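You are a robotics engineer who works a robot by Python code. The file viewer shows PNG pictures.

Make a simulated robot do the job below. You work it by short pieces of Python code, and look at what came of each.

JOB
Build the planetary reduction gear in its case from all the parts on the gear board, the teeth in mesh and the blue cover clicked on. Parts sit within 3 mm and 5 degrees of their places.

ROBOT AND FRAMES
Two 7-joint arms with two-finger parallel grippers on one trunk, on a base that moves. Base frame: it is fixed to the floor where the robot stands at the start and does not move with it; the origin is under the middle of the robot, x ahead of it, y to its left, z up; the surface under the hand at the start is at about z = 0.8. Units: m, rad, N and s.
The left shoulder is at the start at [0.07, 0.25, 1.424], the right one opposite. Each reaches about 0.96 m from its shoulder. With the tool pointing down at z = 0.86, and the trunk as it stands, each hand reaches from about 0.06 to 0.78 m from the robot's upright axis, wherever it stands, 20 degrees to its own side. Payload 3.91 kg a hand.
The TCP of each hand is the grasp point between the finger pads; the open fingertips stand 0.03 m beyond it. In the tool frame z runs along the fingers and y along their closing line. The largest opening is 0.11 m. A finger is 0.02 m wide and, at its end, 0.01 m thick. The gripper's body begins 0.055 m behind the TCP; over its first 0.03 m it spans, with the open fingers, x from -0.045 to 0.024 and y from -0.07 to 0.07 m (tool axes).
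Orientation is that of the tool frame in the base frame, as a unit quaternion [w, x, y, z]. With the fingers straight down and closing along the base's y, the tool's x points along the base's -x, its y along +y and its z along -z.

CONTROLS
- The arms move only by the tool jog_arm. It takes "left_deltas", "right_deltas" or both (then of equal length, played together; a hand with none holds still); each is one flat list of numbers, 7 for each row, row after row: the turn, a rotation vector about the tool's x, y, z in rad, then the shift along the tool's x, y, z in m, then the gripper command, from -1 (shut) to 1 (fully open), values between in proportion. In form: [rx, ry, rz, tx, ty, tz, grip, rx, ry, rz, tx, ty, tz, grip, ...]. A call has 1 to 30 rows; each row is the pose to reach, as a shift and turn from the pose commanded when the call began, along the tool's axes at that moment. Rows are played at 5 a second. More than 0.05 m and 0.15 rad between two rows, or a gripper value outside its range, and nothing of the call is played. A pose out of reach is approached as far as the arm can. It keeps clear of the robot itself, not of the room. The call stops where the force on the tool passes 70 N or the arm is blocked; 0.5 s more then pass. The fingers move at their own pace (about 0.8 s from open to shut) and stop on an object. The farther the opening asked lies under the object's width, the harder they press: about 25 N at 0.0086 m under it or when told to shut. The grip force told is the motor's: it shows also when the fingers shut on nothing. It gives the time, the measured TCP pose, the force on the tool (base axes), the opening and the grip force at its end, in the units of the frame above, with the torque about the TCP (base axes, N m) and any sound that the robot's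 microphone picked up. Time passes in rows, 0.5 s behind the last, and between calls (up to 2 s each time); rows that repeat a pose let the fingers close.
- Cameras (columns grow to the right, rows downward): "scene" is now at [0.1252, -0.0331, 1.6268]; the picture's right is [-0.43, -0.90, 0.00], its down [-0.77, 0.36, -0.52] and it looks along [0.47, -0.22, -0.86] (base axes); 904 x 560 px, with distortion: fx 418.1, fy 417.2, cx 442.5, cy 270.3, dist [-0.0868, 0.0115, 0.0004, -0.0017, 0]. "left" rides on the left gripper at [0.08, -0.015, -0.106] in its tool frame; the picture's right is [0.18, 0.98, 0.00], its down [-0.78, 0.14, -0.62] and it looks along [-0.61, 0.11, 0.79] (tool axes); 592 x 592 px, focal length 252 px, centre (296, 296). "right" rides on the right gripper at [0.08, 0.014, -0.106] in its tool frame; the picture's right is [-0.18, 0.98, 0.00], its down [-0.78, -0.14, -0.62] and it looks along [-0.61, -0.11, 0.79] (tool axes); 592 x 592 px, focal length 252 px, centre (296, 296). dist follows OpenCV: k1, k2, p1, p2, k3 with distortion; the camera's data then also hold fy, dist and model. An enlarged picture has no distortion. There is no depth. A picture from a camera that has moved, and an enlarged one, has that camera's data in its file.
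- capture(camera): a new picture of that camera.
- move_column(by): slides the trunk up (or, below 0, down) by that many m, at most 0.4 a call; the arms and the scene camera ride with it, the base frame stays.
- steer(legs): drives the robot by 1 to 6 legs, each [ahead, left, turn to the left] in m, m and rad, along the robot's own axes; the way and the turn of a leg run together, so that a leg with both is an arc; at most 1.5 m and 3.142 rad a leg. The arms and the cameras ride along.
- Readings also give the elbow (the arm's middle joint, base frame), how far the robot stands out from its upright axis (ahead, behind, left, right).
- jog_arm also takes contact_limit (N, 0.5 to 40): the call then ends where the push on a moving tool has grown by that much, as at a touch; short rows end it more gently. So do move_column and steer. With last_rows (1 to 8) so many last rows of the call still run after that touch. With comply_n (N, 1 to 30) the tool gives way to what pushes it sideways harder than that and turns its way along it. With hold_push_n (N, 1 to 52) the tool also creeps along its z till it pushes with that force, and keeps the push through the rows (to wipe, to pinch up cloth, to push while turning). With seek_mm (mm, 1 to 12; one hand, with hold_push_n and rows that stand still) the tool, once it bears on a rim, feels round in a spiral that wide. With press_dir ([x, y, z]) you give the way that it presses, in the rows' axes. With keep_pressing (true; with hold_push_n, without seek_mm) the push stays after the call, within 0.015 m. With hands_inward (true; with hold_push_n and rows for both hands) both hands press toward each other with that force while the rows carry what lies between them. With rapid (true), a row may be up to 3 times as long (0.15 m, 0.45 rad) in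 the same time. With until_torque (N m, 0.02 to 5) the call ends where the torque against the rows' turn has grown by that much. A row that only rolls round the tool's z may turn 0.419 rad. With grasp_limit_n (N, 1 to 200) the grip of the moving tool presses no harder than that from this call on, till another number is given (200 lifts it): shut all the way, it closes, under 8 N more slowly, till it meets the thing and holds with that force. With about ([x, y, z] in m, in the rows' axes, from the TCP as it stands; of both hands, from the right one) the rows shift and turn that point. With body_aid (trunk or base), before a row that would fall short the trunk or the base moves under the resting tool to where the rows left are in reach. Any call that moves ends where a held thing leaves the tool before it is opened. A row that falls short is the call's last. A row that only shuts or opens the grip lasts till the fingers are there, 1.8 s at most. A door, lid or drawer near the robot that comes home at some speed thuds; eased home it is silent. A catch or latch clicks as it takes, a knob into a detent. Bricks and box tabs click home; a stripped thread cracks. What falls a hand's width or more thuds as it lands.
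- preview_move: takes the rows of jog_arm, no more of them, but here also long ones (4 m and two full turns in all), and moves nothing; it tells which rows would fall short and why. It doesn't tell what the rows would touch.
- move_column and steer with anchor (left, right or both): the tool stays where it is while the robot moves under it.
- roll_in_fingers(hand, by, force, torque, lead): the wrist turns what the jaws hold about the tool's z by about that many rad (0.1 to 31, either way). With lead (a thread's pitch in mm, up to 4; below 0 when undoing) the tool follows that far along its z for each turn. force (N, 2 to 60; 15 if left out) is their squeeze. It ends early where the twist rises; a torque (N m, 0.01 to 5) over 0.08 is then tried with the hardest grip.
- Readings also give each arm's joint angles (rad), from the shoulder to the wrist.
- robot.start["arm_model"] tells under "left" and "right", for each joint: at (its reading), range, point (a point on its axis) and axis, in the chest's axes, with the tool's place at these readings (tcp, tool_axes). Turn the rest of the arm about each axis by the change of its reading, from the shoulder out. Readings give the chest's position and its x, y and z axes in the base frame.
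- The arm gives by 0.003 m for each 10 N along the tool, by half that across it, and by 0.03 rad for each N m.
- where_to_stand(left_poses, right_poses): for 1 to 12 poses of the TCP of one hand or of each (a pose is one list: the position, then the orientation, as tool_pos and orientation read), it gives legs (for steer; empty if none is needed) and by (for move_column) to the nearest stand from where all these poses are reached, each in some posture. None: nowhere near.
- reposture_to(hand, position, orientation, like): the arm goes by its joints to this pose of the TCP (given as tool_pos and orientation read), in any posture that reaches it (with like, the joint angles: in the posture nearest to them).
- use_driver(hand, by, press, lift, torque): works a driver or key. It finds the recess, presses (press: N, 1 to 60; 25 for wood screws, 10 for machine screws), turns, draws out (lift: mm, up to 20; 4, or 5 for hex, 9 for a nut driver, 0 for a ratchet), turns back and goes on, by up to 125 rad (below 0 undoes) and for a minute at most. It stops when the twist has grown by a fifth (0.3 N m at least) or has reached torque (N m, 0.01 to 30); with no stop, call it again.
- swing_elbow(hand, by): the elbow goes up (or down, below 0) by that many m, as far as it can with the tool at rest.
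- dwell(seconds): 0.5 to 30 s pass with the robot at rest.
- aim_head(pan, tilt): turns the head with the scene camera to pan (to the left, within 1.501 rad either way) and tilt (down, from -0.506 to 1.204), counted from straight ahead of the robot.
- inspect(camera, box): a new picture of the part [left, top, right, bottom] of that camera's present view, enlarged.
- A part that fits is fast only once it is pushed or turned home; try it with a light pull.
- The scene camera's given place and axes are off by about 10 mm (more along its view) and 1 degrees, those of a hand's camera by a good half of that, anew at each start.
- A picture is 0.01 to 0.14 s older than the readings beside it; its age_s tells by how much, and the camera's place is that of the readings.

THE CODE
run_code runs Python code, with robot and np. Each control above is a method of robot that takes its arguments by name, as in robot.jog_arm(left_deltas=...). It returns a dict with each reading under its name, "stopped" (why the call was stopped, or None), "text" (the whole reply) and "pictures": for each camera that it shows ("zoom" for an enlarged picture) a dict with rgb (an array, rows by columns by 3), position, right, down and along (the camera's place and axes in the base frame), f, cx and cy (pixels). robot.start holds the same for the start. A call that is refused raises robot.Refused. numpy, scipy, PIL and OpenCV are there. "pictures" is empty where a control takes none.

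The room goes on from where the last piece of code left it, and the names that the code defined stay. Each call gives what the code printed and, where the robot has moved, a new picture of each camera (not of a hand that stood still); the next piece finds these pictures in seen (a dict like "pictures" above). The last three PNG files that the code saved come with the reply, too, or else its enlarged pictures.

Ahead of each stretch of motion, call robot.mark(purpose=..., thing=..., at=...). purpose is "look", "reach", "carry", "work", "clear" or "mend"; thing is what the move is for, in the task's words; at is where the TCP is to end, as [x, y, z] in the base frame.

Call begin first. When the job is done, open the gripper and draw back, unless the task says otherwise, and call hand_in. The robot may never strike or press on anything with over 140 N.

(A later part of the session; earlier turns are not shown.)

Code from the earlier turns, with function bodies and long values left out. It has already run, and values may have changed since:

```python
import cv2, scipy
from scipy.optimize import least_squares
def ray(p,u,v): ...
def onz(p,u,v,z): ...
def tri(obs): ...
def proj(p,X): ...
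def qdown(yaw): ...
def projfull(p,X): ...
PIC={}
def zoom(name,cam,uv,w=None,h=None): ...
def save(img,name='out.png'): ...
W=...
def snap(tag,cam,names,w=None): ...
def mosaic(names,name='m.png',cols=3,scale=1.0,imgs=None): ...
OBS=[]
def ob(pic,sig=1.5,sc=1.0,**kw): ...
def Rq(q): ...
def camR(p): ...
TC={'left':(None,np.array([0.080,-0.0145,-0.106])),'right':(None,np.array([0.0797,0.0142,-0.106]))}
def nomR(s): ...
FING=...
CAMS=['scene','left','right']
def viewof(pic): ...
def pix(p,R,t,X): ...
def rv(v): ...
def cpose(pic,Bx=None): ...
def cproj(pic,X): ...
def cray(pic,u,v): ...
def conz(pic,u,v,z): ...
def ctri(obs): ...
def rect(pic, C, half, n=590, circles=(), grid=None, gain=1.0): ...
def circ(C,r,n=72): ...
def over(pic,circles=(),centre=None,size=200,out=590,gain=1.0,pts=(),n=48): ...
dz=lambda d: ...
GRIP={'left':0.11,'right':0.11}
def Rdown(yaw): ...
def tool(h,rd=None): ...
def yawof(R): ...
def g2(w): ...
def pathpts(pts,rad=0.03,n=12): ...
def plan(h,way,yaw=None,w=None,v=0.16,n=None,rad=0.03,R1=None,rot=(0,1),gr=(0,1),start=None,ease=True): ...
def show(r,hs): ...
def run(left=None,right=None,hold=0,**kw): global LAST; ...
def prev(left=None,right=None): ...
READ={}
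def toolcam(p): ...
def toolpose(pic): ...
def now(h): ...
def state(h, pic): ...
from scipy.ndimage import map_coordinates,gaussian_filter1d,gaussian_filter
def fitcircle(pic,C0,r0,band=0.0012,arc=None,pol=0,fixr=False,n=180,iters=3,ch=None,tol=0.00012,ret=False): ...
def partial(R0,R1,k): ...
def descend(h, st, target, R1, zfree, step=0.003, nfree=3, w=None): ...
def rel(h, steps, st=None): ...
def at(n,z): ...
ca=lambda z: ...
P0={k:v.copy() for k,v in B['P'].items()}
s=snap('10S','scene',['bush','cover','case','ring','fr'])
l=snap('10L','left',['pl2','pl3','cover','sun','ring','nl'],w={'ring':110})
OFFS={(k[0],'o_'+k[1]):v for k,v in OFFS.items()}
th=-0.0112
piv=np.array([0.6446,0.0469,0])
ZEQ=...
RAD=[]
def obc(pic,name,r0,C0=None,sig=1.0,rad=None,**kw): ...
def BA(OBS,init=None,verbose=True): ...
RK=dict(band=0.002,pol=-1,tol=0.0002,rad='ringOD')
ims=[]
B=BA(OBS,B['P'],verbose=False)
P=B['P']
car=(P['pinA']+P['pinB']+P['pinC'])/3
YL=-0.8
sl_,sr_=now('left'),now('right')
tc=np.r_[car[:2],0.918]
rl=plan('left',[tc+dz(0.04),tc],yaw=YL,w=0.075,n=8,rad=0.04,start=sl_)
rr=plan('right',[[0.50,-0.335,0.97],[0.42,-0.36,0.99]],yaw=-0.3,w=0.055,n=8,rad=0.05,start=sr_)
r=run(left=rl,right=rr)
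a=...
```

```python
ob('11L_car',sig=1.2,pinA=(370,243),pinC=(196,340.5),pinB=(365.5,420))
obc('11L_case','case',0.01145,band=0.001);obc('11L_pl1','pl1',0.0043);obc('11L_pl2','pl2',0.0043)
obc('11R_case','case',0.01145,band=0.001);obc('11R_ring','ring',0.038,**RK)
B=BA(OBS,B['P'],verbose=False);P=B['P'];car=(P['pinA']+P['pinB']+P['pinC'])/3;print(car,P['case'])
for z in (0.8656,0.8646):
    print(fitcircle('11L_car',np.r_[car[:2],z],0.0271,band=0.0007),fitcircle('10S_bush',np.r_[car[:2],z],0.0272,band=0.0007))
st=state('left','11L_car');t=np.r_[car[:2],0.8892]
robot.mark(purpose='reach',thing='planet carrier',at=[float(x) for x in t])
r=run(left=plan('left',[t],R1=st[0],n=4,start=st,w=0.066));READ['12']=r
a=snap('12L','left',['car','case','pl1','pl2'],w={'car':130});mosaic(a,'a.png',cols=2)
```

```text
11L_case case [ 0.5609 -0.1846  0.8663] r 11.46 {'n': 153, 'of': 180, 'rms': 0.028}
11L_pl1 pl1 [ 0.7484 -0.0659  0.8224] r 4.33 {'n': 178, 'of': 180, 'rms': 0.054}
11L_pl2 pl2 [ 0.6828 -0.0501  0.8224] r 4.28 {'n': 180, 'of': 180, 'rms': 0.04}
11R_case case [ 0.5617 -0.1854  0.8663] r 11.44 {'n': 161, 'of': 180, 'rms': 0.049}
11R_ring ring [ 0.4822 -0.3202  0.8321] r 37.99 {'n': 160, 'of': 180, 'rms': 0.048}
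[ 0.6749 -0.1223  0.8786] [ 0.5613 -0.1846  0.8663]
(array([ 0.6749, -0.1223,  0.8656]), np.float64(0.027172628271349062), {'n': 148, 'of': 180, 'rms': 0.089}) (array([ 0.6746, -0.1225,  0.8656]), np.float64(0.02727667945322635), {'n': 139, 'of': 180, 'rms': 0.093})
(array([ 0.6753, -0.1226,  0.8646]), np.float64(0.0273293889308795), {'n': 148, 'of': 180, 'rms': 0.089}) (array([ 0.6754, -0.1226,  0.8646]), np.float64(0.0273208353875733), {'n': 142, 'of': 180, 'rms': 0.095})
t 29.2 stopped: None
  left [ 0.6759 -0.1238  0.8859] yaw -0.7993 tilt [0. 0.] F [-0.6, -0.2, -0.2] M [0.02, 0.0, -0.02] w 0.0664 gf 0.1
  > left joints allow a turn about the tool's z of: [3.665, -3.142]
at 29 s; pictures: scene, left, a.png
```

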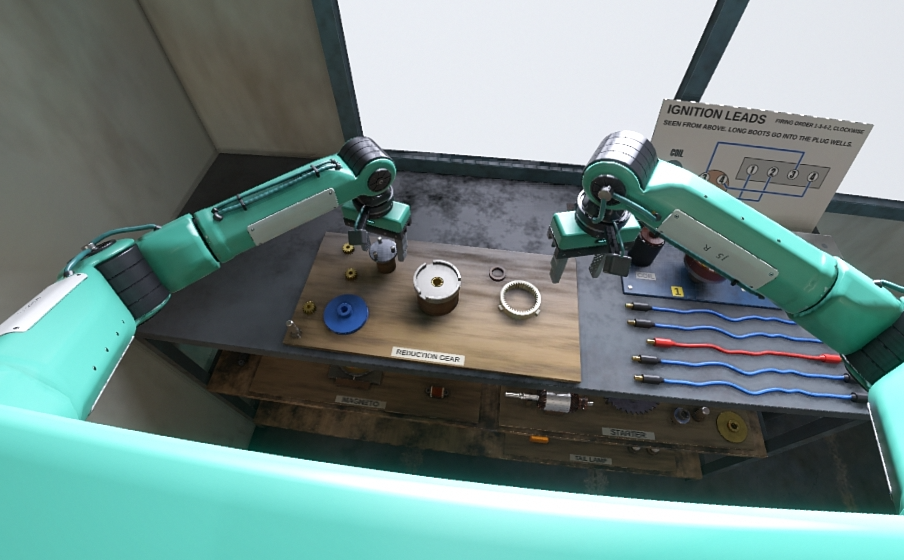

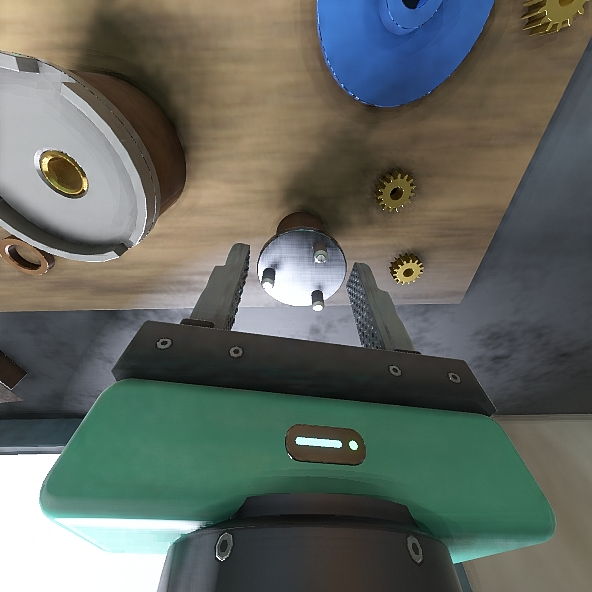

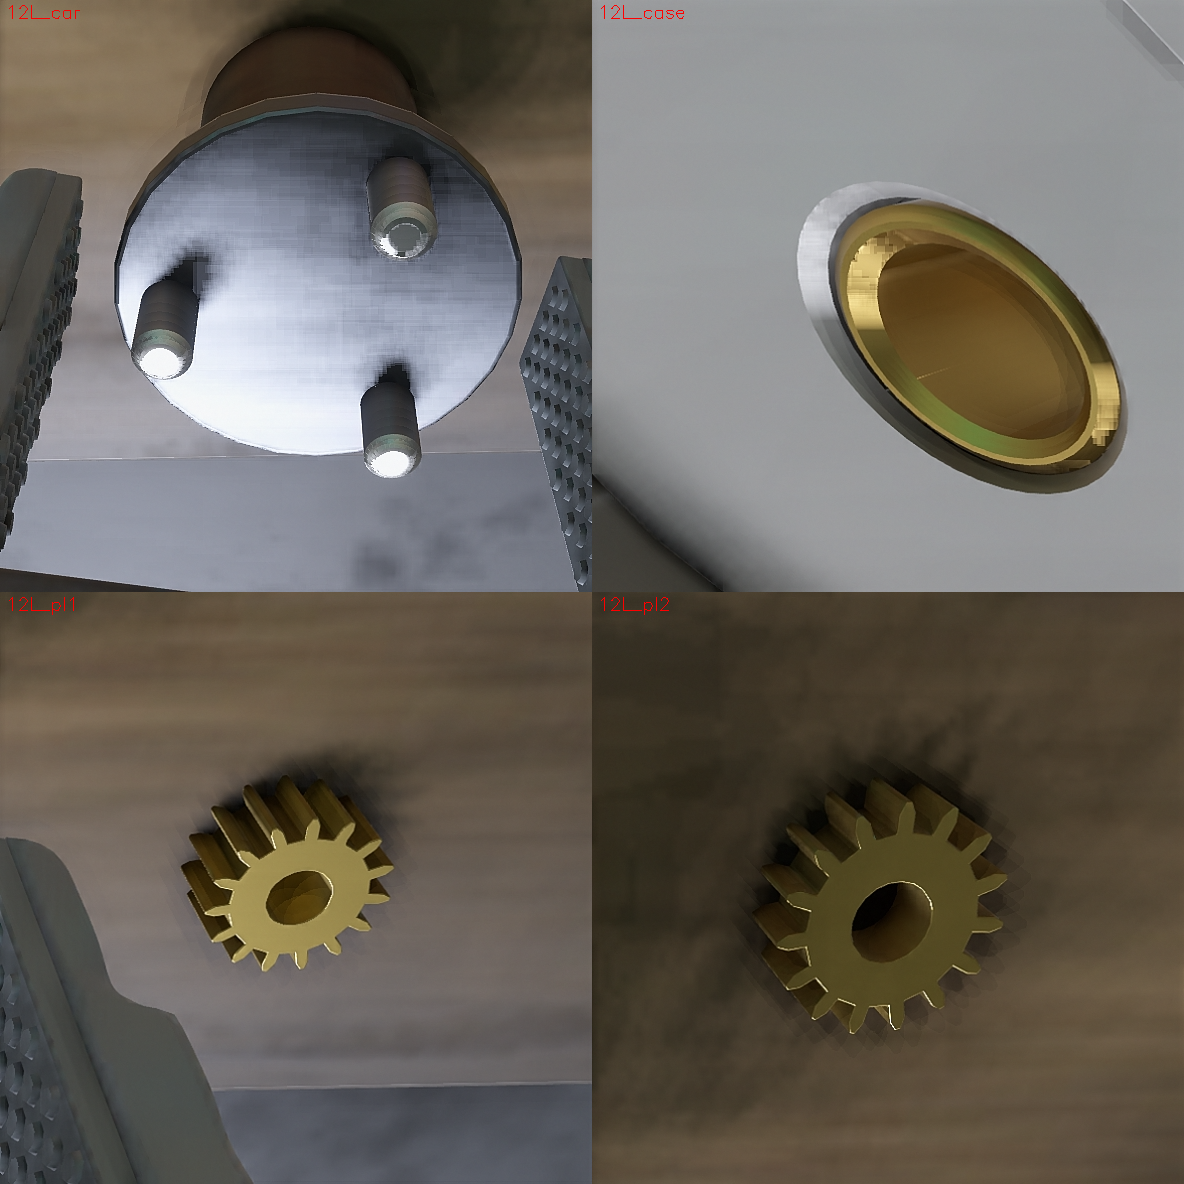

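```python
ob('12L_car',sig=1.2,pinA=(403.5,238),pinC=(159,360.5),pinB=(391.5,463))
obc('12L_case','case',0.01145,band=0.0012);obc('12L_pl1','pl1',0.0043);obc('12L_pl2','pl2',0.0043)
B=BA(OBS,B['P'],verbose=False);P=B['P'];car=(P['pinA']+P['pinB']+P['pinC'])/3
for pic,k in (('8L_case','8'),('11L_car','11'),('12L_car','12')):
    Rt,pt=toolpose(pic);print(pic,'fit',pt,'cam',toolcam(PIC[pic])[1],'read',READ[k]['left_tool_pos'],np.degrees(Rt[:2,2]))
print(car,Rt.T@(car-pt))
```

```text
12L_case case [ 0.5622 -0.184   0.8663] r 11.41 {'n': 146, 'of': 180, 'rms': 0.019}
12L_pl1 pl1 [ 0.7491 -0.0659  0.8223] r 4.33 {'n': 180, 'of': 180, 'rms': 0.058}
12L_pl2 pl2 [ 0.6838 -0.0501  0.8223] r 4.29 {'n': 180, 'of': 180, 'rms': 0.072}
8L_case fit [0.6688 0.0199 0.9858] cam [0.6689 0.0202 0.9859] read [0.668, 0.0192, 0.9849] [-0.1479  0.0827]
11L_car fit [ 0.6745 -0.1203  0.9202] cam [ 0.674  -0.1203  0.9201] read [0.6745, -0.1206, 0.9195] [-0.0454 -0.005 ]
12L_car fit [ 0.6756 -0.1231  0.8866] cam [ 0.676  -0.1232  0.8861] read [0.6759, -0.1238, 0.8859] [ 0.0922 -0.0997]
[ 0.675  -0.1223  0.8785] [0.001  0.0002 0.0081]
at 29 s; pictures: none, as the robot has not moved
```

```python
robot.mark(purpose='reach',thing='planet carrier',at=[0.6755,-0.123,0.889])
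r=run(left=rel('left',[(-0.0004,0.0004,0.0025,0.066),(-0.0004,0.0004,0.0025,0.060),(-0.0004,0.0004,0.0025,0),(-0.0004,0.0004,0.0025,0)]));READ['13']=r
a=snap('13L','left',['car','case','pl1','pl2'],w={'car':130})
ok=r['left_grip_width']>0.05 and np.linalg.norm(r['left_wrist_force'])<6
if ok:
    robot.mark(purpose='carry',thing='planet carrier into the bush',at=[0.5613,-0.1846,0.905])
    r=run(left=rel('left',[(0,0,0.005*k,0) for k in range(1,10)]),contact_limit=8);READ['14']=r
    a+=snap('14L','left',[('car',W['car']+dz(0.04))],w={'car':130})+snap('14R','right',[('car',W['car']+dz(0.025))])
mosaic(a,'a.png')
```

```text
t 30.5 stopped: None
  left [ 0.6753 -0.123   0.8914] yaw -0.7993 tilt [-0.06  0.15] F [0.4, 0.0, 2.4] M [0.03, -0.03, -0.02] w 0.0547 gf 25.1
  > left joints allow a turn about the tool's z of: [3.665, -3.142]
t 32.7 stopped: None
  left [ 0.6762 -0.1231  0.9343] yaw -0.7993 tilt [-0.11  0.04] F [1.0, 0.0, -0.8] M [0.0, 0.0, -0.02] w 0.0547 gf 24.9
  > left joints allow a turn about the tool's z of: [3.665, -2.793]
at 33 s; pictures: scene, left, a.png
```

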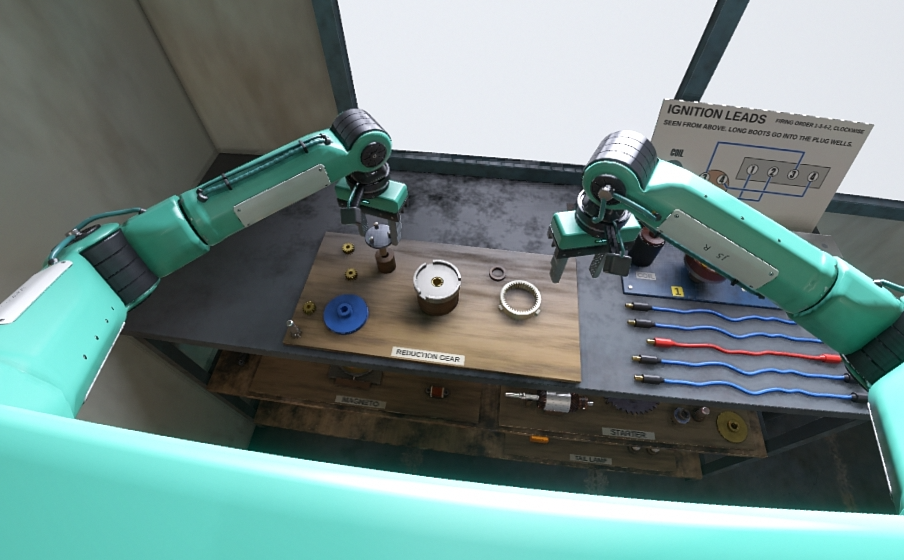

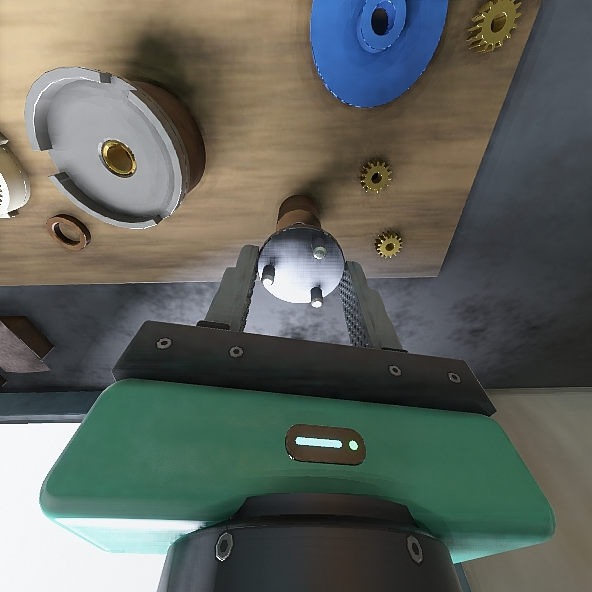

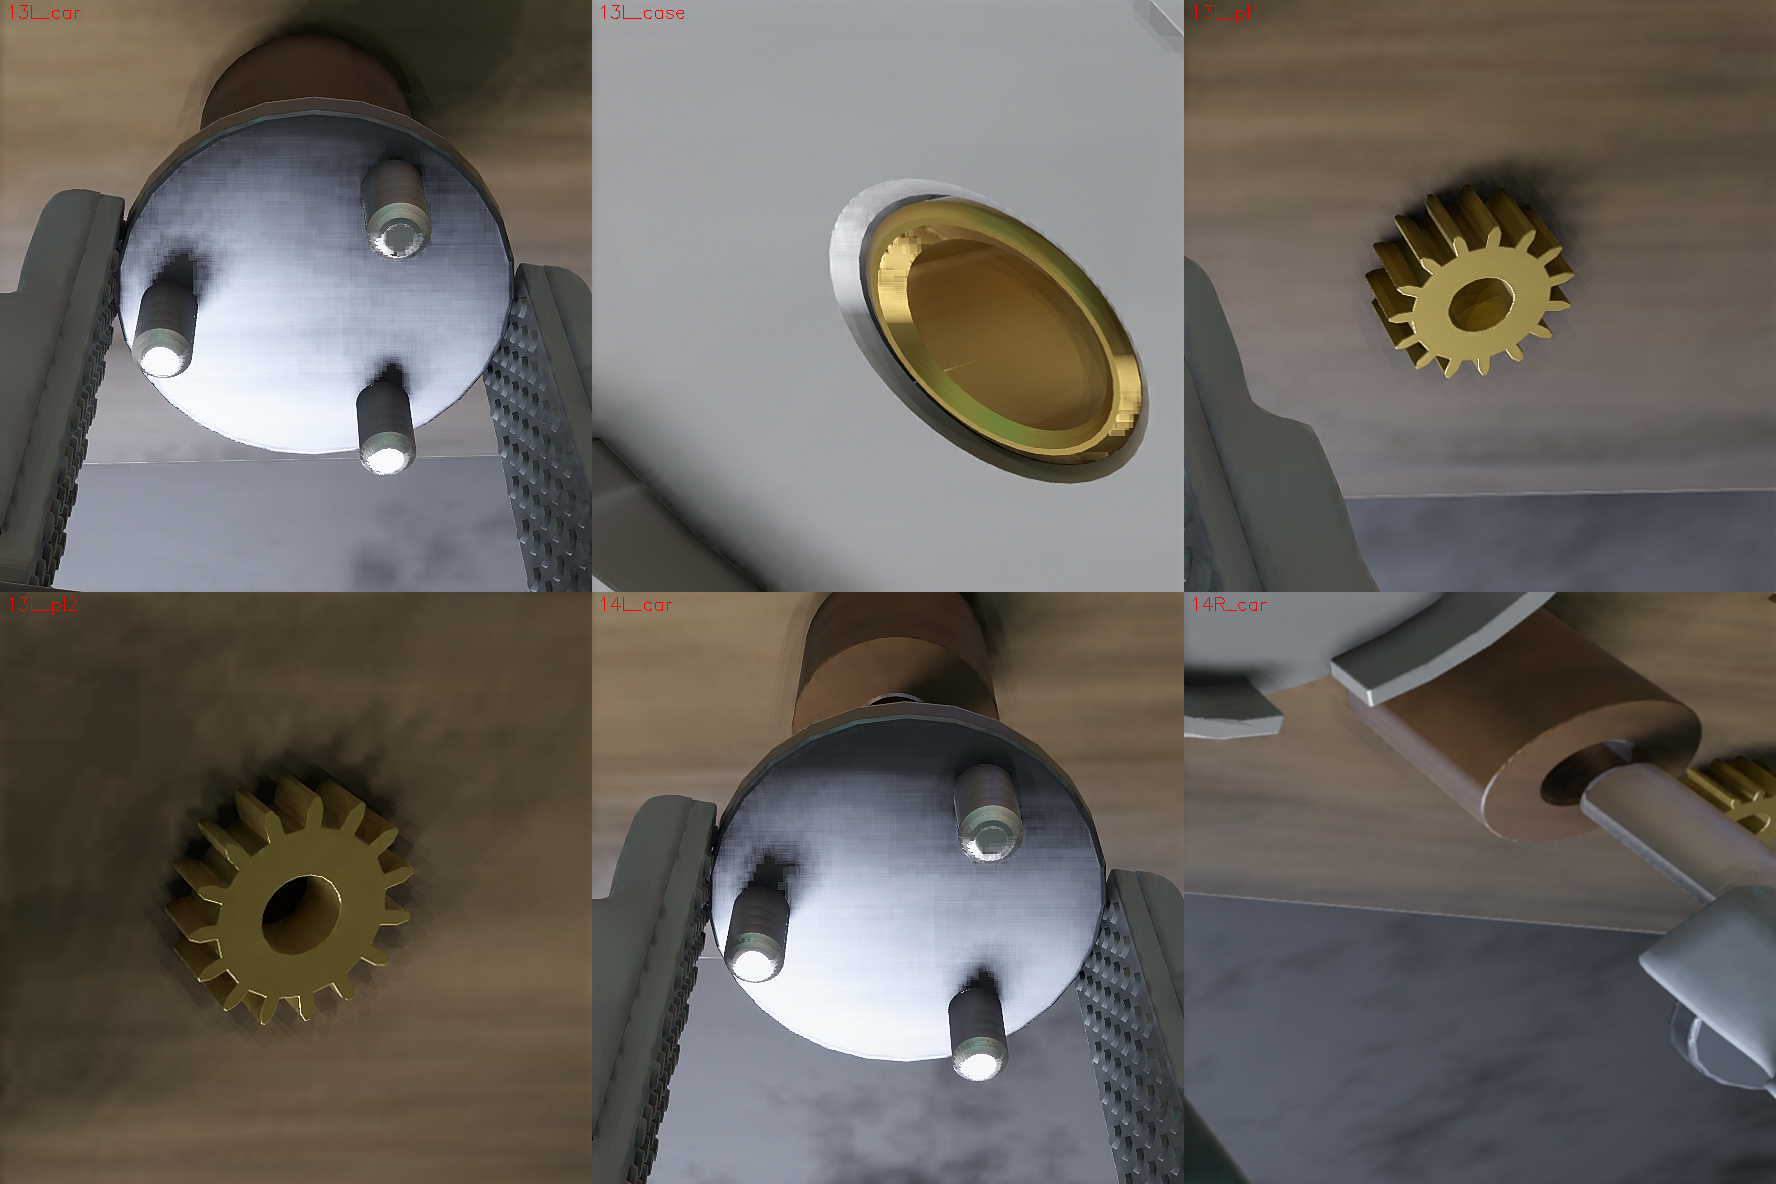

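```python
ob('13L_car',sig=1.2,pinA=(399,238),pinC=(161,358),pinB=(386.5,460))
obc('13L_case','case',0.01145,band=0.0012);obc('13L_pl1','pl1',0.0043);obc('13L_pl2','pl2',0.0043)
B=BA(OBS,B['P'],verbose=False);P=B['P'];car=(P['pinA']+P['pinB']+P['pinC'])/3
Rt,pt=toolpose('13L_car');HELD=Rt.T@(car-pt);print('tool',pt,'pins centre in tool',HELD)
PINS=np.array([Rt.T@(P[k]-pt) for k in('pinA','pinB','pinC')])
Rt,pt=toolpose('14L_car');print(pt,[cproj('14L_car',pt+Rt@q) for q in PINS],'seen',(398,247.5),(388,475),(162.5,373))
tipc=HELD+[0,0,0.0683]
mosaic(None,'a.png',imgs=[over('14R_car',[(pt+Rt@(tipc-[0,0,0.0015]),0.007),(np.r_[car[:2],0.8503],0.019),(pt+Rt@(HELD+[0,0,0.018]),0.0277)],[400,280],450)])
st=now('left');t=P['case']+dz(0.009)-st[0]@tipc
rows=plan('left',[np.r_[st[1][:2],0.975],np.r_[t[:2],0.975],t],R1=partial(st[0],Rdown(YL),0.5),n=9,rad=[0.03,0.015],start=st)
print(t)
robot.mark(purpose='carry',thing='planet carrier into the bush',at=[0.5613,-0.1846,0.905])
r=run(left=rows,hold=1);READ['15']=r
a=snap('15L','left',[('car',t-dz(0.025)),'case','ring','pl2','pl1'],w={'car':130,'ring':130,'case':150})+snap('15R','right',['case','ring',('car',t-dz(0.045))],w={'ring':110})+snap('15S','scene',['case']);mosaic(a[:-1],'b.png');mosaic(a[-1:],'c.png')
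```

```text
13L_case case [ 0.5605 -0.1854  0.8662] r 11.55 {'n': 146, 'of': 180, 'rms': 0.022}
13L_pl1 pl1 [ 0.7491 -0.0658  0.8223] r 4.38 {'n': 180, 'of': 180, 'rms': 0.076}
13L_pl2 pl2 [ 0.6831 -0.05    0.8223] r 4.33 {'n': 180, 'of': 180, 'rms': 0.074}
tool [ 0.6754 -0.1227  0.8908] pins centre in tool [ 0.0006 -0.      0.0122]
[ 0.6751 -0.1228  0.9352] [array([398.5907, 250.9037]), array([386.9473, 473.4684]), array([160.6037, 372.0786])] seen (398, 247.5) (388, 475) (162.5, 373)
[ 0.5619 -0.1851  0.9557]
t 34.9 stopped: None
  left [ 0.5595 -0.1847  0.9551] yaw -0.7993 tilt [-0.11  0.04] F [0.7, -0.1, -1.7] M [-0.04, 0.01, -0.02] w 0.0547 gf 25.0
  > left joints allow a turn about the tool's z of: [4.014, -2.269]
at 35 s; pictures: scene, left, a.png, b.png, c.png
```

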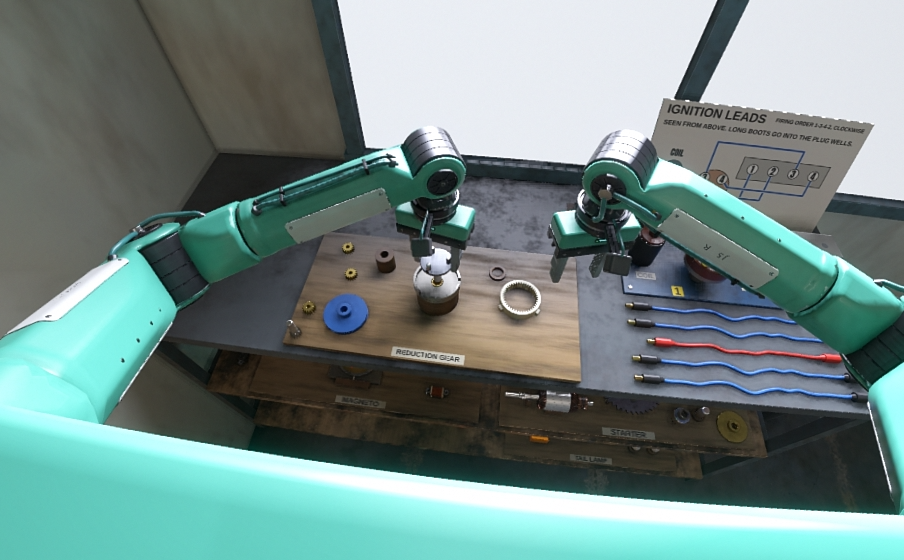

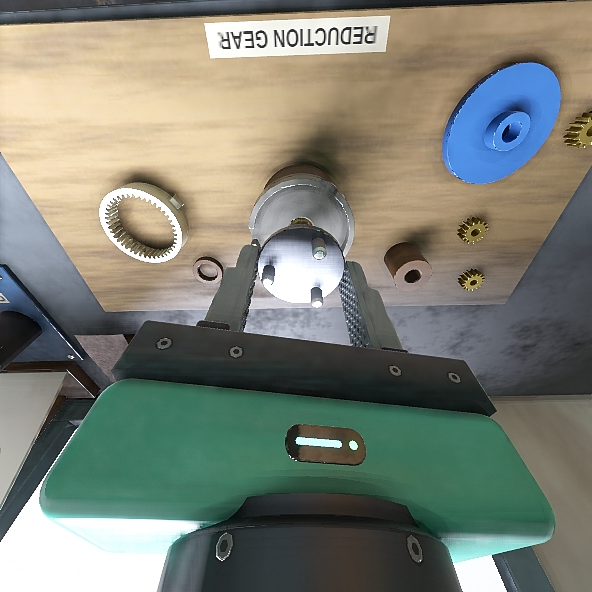

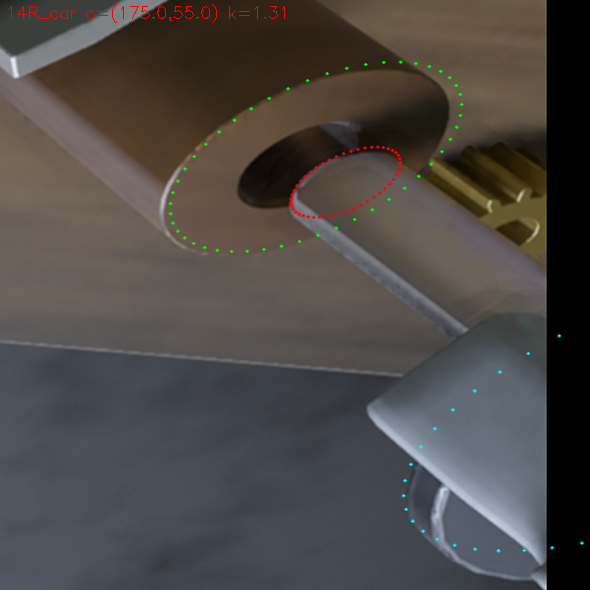

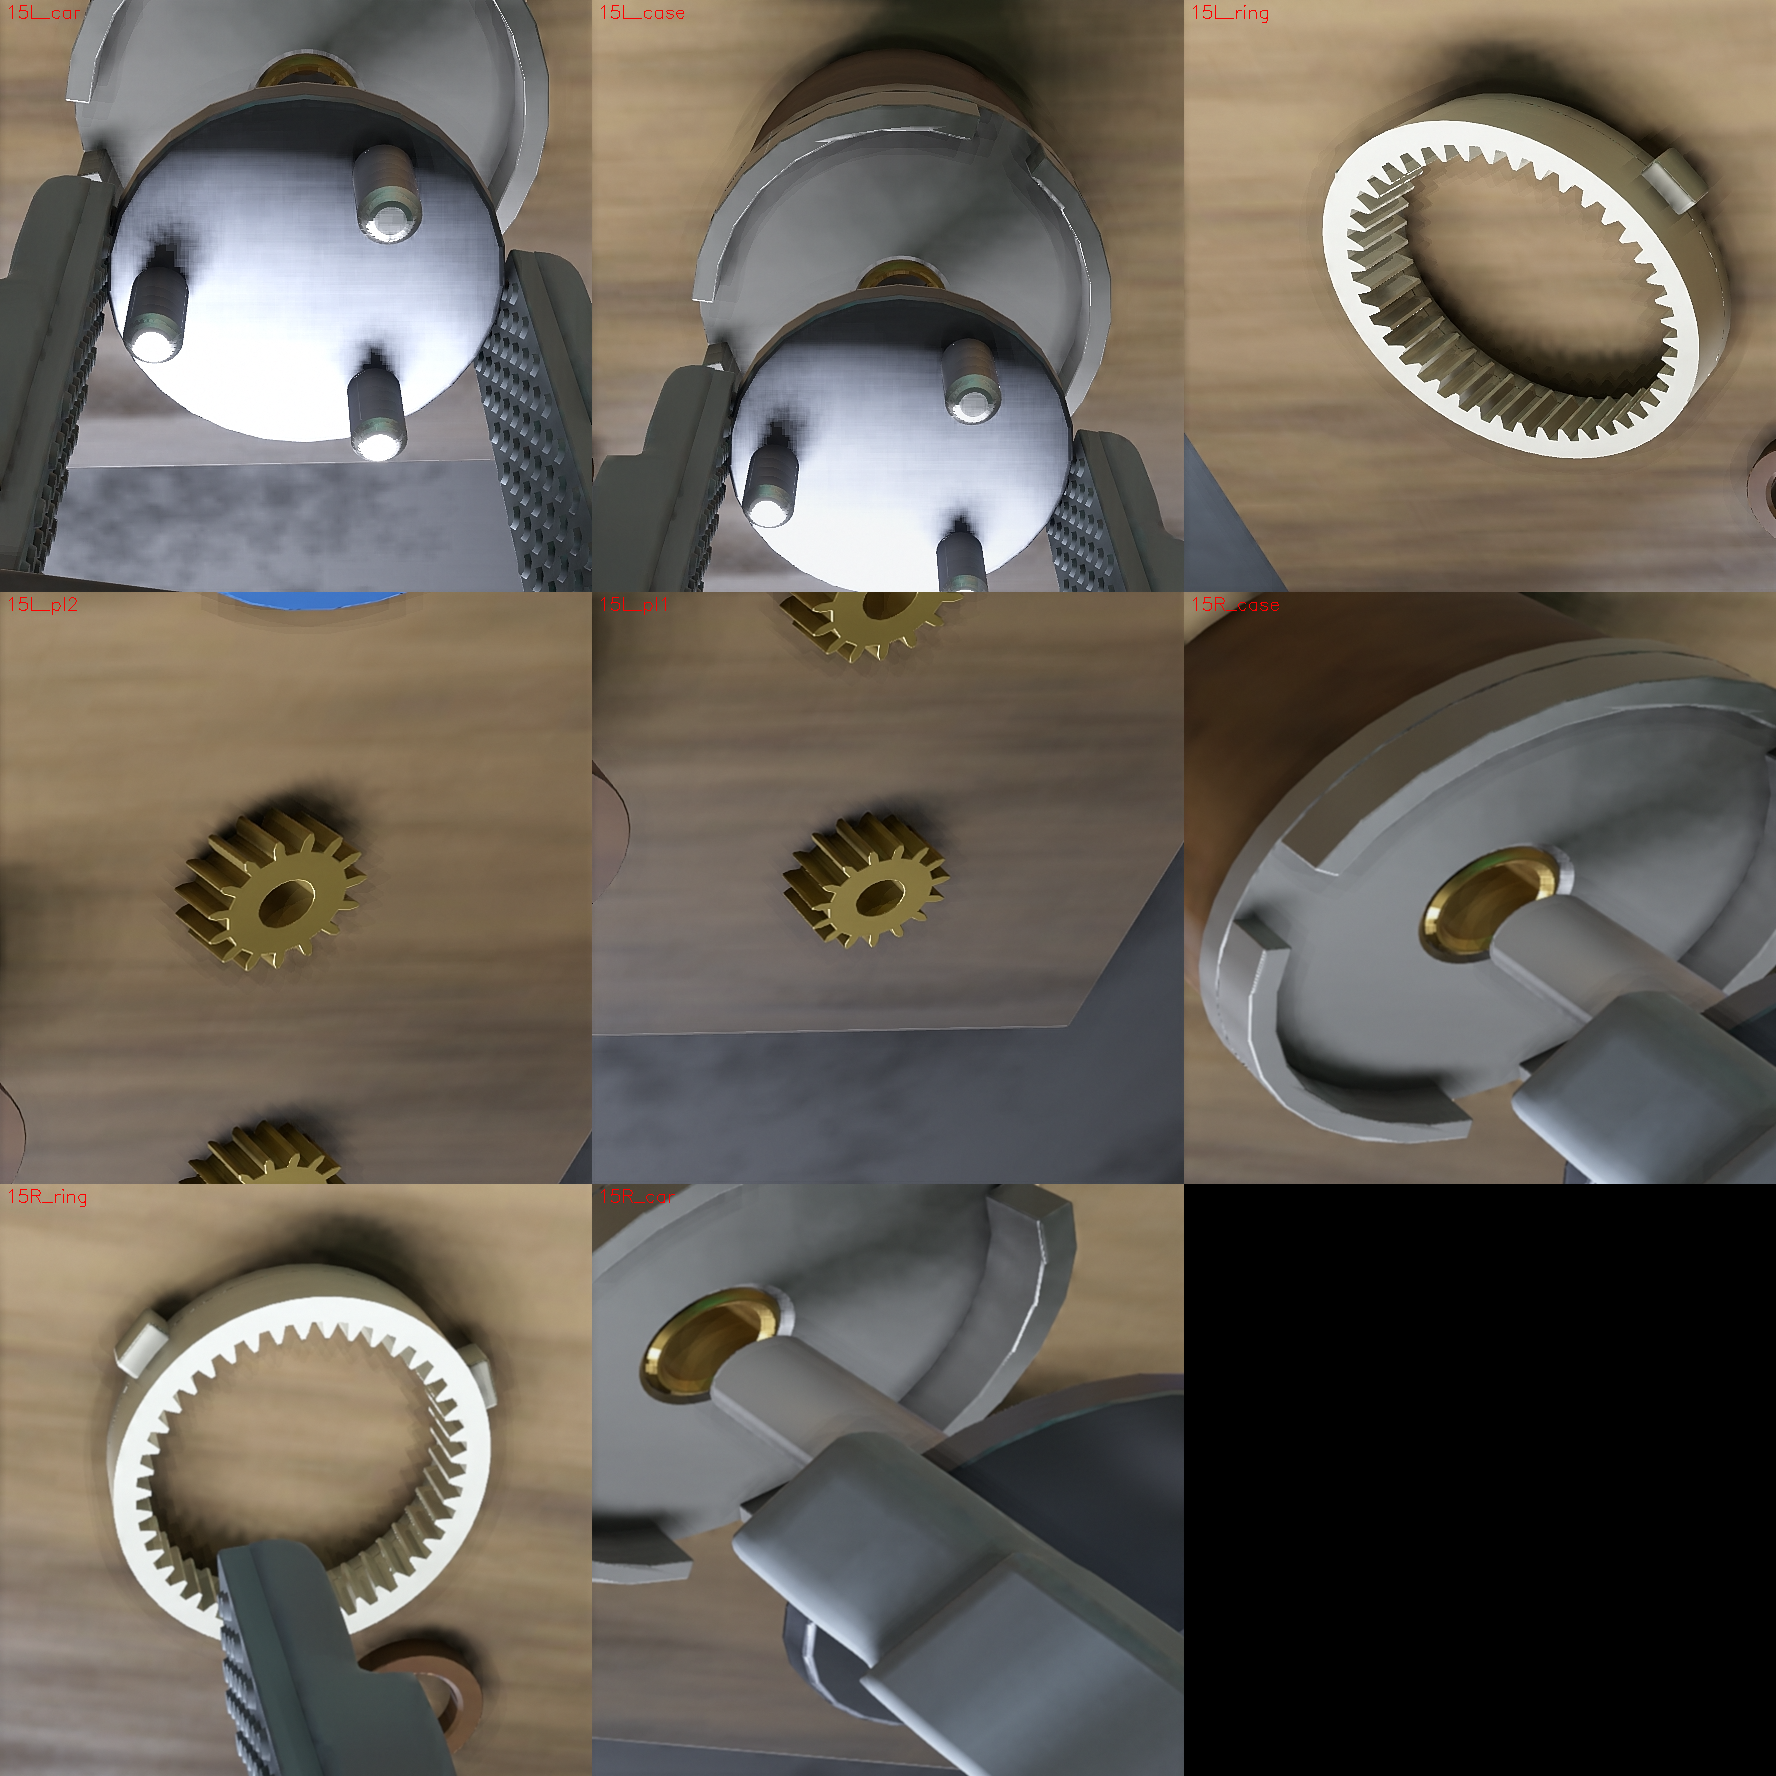

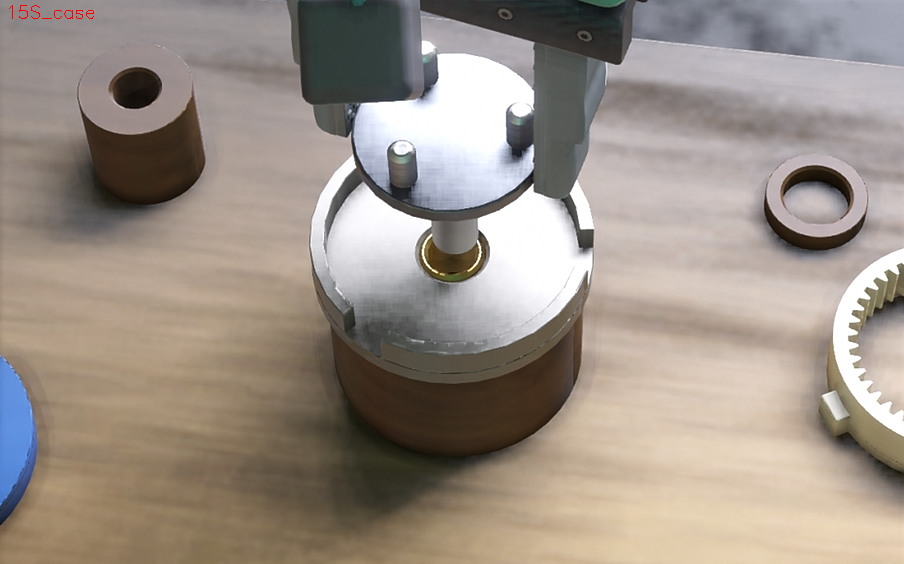

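```python
obc('15L_ring','ring',0.038,**RK);obc('15L_pl1','pl1',0.0043);obc('15L_pl2','pl2',0.0043)
obc('15R_ring','ring',0.038,**RK);obc('15R_case','case',0.01145,band=0.0012,fixr=True);obc('15S_case','case',0.01145,band=0.0012,fixr=True);obc('15S_case','washer',0.0167)
B=BA(OBS,B['P'],verbose=False);P=B['P'];print(P['case'])
_G={}
def grads(pic):
    if pic not in _G:
        im=PIC[pic]['rgb'].astype(float);_G[pic]=[gaussian_filter(im[...,k],0.8) for k in range(3)]
    return _G[pic]
def fitedges(model,x0,sx,search=(8,5,3,2),prior=None,ming=1.0,extra=None):
    # model(x) -> list of (pic, polyline Nx3); edges are sought along the picture normals
    x=np.array(x0,float);sx=np.array(sx,float)
    for sr in search:
        T=[]
        for pic,Xs in model(x):
            uv=cproj(pic,Xs);tg=np.gradient(uv,axis=0);nm=np.c_[-tg[:,1],tg[:,0]];nm/=np.linalg.norm(nm,axis=1,keepdims=True)+1e-9
            t=np.arange(-sr-1,sr+1.01,0.25);q=uv[:,None]+nm[:,None]*t[None,:,None]-0.5
            ch=grads(pic);g=np.linalg.norm(np.stack([gaussian_filter1d(map_coordinates(c,[q[...,1],q[...,0]],order=1,mode='nearest'),2,axis=1,order=1)*4 for c in ch],-1),axis=-1)
            gw=g*np.exp(-0.5*(t/sr)**2);j=gw[:,3:-3].argmax(1)+3;i=np.arange(len(j))
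            ok=(g[i,j]>ming)&(j>3)&(j<len(t)-4)&(uv>2).all(1)&(uv[:,0]<ch[0].shape[1]-2)&(uv[:,1]<ch[0].shape[0]-2)
            T.append((uv+nm*t[j,None],nm,ok))
        def f(xx):
            out=[((cproj(pic,Xs)-e)*nm).sum(1)[ok] for (pic,Xs),(e,nm,ok) in zip(model(xx),T)]
            if prior is not None: out.append((xx-x0)/prior)
            if extra is not None: out.append(extra(xx))
            return np.concatenate(out)
        s=least_squares(f,x,x_scale=sx,loss='cauchy',f_scale=0.8);x=s.x
    return x,float(np.median(np.abs(s.fun)))
def frame(ax):
    ax=ax/np.linalg.norm(ax);u=np.cross([0,1,0],ax);u/=np.linalg.norm(u);return u,np.cross(ax,u),ax
def arc3(C,ax,r_,a0,a1,n=40):
    u,v,w=frame(ax);a=np.radians(np.linspace(a0,a1,n));return C+r_*(np.outer(np.cos(a),u)+np.outer(np.sin(a),v))
def azim(pic,C): d=cpose(pic)[1]-C;return np.degrees(np.arctan2(d[1],d[0]))
def cylsil(pic,C,ax,r_,hs):
    az=azim(pic,C);u,v,w=frame(ax);d=np.linalg.norm((cpose(pic)[1]-C)[:2]);h=np.degrees(np.arccos(r_/d));out=[(pic,arc3(C,ax,r_,az-75,az+75))]
    for sg,hh in zip((1,-1),hs):
        a=np.radians(az+sg*h);out.append((pic,C+r_*(np.cos(a)*u+np.sin(a)*v)+np.outer(np.linspace(0.001,hh,25),w)))
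    return out
def drawm(pic,items,centre,size,**kw):
    im=over(pic,[],centre,size,**kw);uv=cproj(pic,centre) if len(centre)==3 else np.array(centre,float);k=im.shape[0]/size;o=uv-size/2
    for p_,Xs in items:
        if p_==pic:
            for q in (cproj(pic,Xs)-o)*k-0.5: cv2.circle(im,(int(q[0]*16),int(q[1]*16)),14,(255,0,0),-1,cv2.LINE_AA,4)
    return im
Rt,pt=toolpose('15L_car');print('tool',pt,np.degrees(Rt[:2,2]))
def mcar(x):
    C=x[:3];ax=np.r_[x[3:5],1.0];ax/=np.linalg.norm(ax)
    out=cylsil('15R_car',C,ax,0.007,(0.015,0.015))+cylsil('15S_case',C,ax,0.007,(0.012,0.012))
    D=C+ax*x[5]
    out.append(('15L_car',arc3(D,ax,0.0273,-120,40,60)));out.append(('15S_case',arc3(D,ax,0.0273,90,230,60)));out.append(('15R_car',arc3(D,ax,0.0273,150,200,25)))
    return out
C0=pt+Rt@(tipc-[0,0,0.0015])
x,e=fitedges(mcar,np.r_[C0,0,0,0.0538],[1e-3]*3+[.01,.01,1e-3],prior=np.array([.003]*3+[.03,.03,.001]));print(C0,x,e,'offset',P['case']-x[:3],'lean deg',np.degrees(x[3:5]))
it=mcar(x)+[(p_,circ(P['case'],0.01145,40)) for p_ in('15R_car','15S_case','15L_car')]
mosaic(None,'a.png',imgs=[drawm('15R_car',it,[296,296],590),drawm('15S_case',it,x[:3]+dz(0.025),260),drawm('15L_car',it,[296,250],480)])
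```

```text
15L_ring ring [ 0.4817 -0.3204  0.8321] r 38.04 {'n': 180, 'of': 180, 'rms': 0.062}
15L_pl1 pl1 [ 0.7492 -0.0663  0.8223] r 4.31 {'n': 175, 'of': 180, 'rms': 0.065}
15L_pl2 pl2 [ 0.6833 -0.0505  0.8223] r 4.26 {'n': 179, 'of': 180, 'rms': 0.043}
15R_ring ring [ 0.4821 -0.32    0.8321] r 38.09 {'n': 159, 'of': 180, 'rms': 0.052}
15R_case case [ 0.5624 -0.1847  0.8662] r 11.45 {'n': 126, 'of': 180, 'rms': 0.059}
15S_case case [ 0.5615 -0.1845  0.8662] r 11.45 {'n': 112, 'of': 180, 'rms': 0.062}
15S_case washer [ 0.5578 -0.3155  0.8181] r 16.67 {'n': 153, 'of': 180, 'rms': 0.084}
[ 0.5614 -0.1847  0.8663]
tool [ 0.5597 -0.1853  0.9565] [0.0637 0.0693]
[ 0.5594 -0.1848  0.8775] [ 0.56   -0.1853  0.8773 -0.0029  0.0056  0.0533] 0.28867936203520106 offset [ 0.0013  0.0006 -0.011 ] lean deg [-0.1654  0.3185]
at 35 s; pictures: a.png
```

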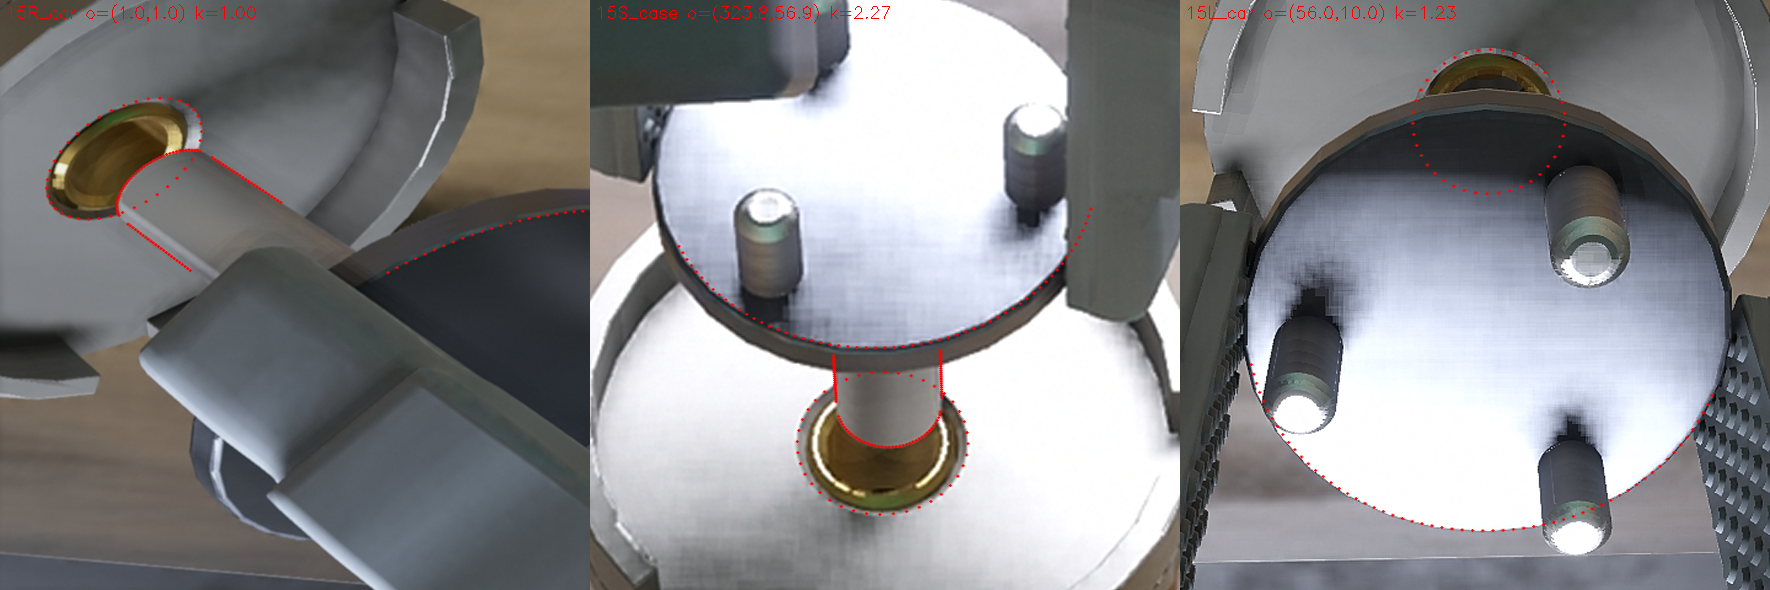

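```python
st=state('left','15L_car');t=st[1]+[0.0014,0.0005,0];t[2]=0.9060
rows=descend('left',st,t,st[0],zfree=0.9515,nfree=2,step=0.005)
robot.mark(purpose='carry',thing='planet carrier into the bush',at=[float(x) for x in t])
r=run(left=rows,contact_limit=8);READ['16']=r
a=snap('16L','left',[('car',t-dz(0.025))],w={'car':170})+snap('16R','right',['case']);mosaic(a,'a.png')
```

```text
t 37.6 stopped: None
  left [ 0.5615 -0.1838  0.9089] yaw -0.8011 tilt [-0.11  0.04] F [-1.3, 0.0, 5.6] M [0.05, -0.03, -0.05] w 0.0547 gf 25.2
  > left joints allow a turn about the tool's z of: [4.014, -2.618]
at 38 s; pictures: scene, left, a.png
```

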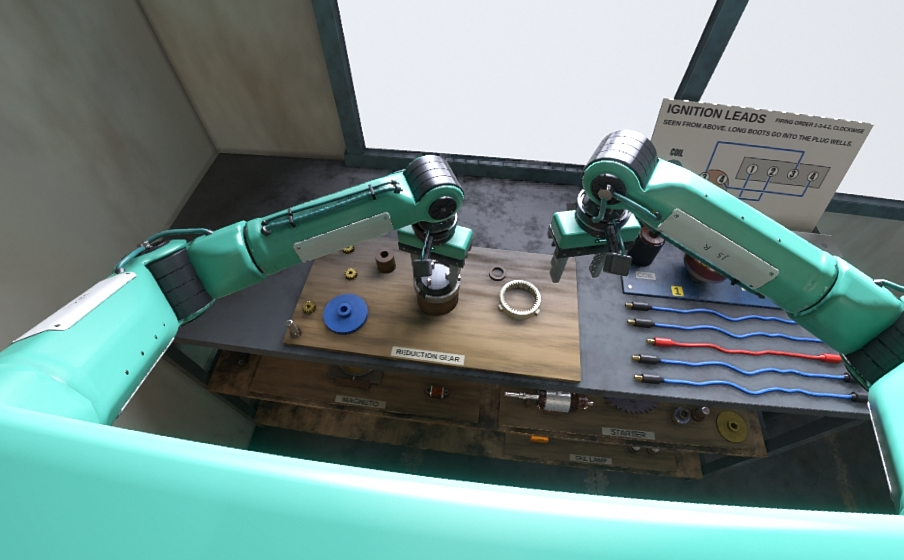

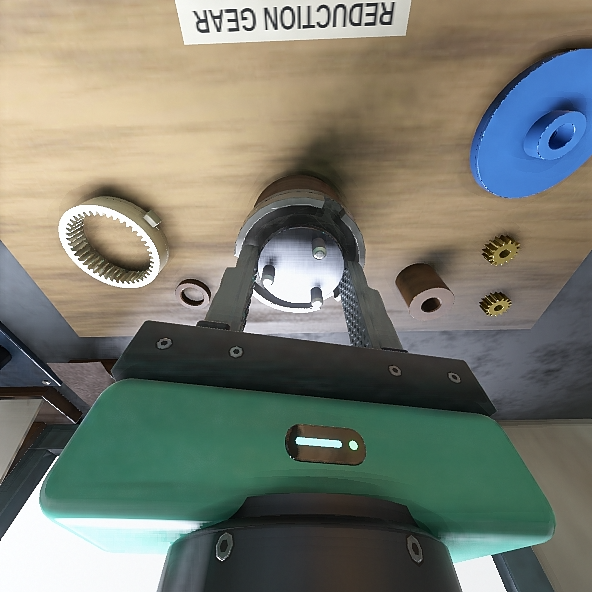

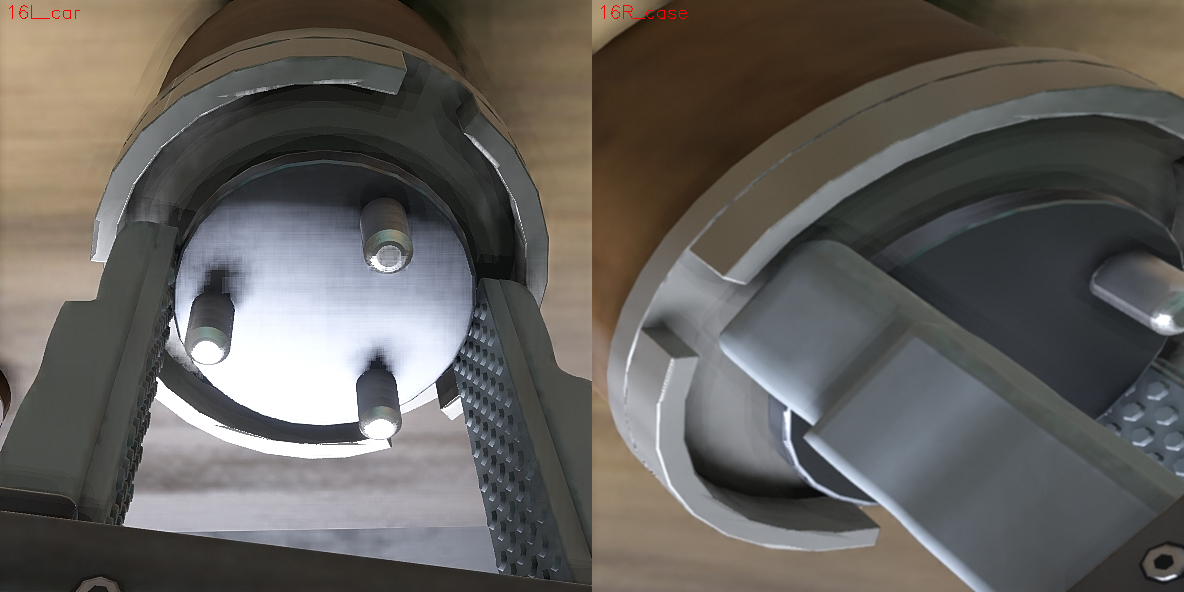

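```python
robot.mark(purpose='clear',thing='planet carrier',at=[0.5615,-0.184,0.93])
r=run(left=rel('left',[(0,0,0.001,0.064),(0,0,0.001,0.064),(0,0,0.008,0.064),(0,0,0.024,0.064)]));READ['17']=r
a=snap('17L','left',['case','ring','pl1','pl2'],w={'case':150,'ring':130})+snap('17R','right',['case','ring'],w={'ring':110});mosaic(a,'a.png')
a=snap('17S','scene',['case']);mosaic(a,'b.png')
```

```text
t 40.0 stopped: None
  left [ 0.5615 -0.1839  0.9288] yaw -0.8011 tilt [-0.11  0.04] F [-0.5, 0.8, 0.1] M [-0.02, 0.02, 0.01] w 0.0636 gf 0.0
  > left joints allow a turn about the tool's z of: [4.014, -2.443]
at 40 s; pictures: scene, left, a.png, b.png
```

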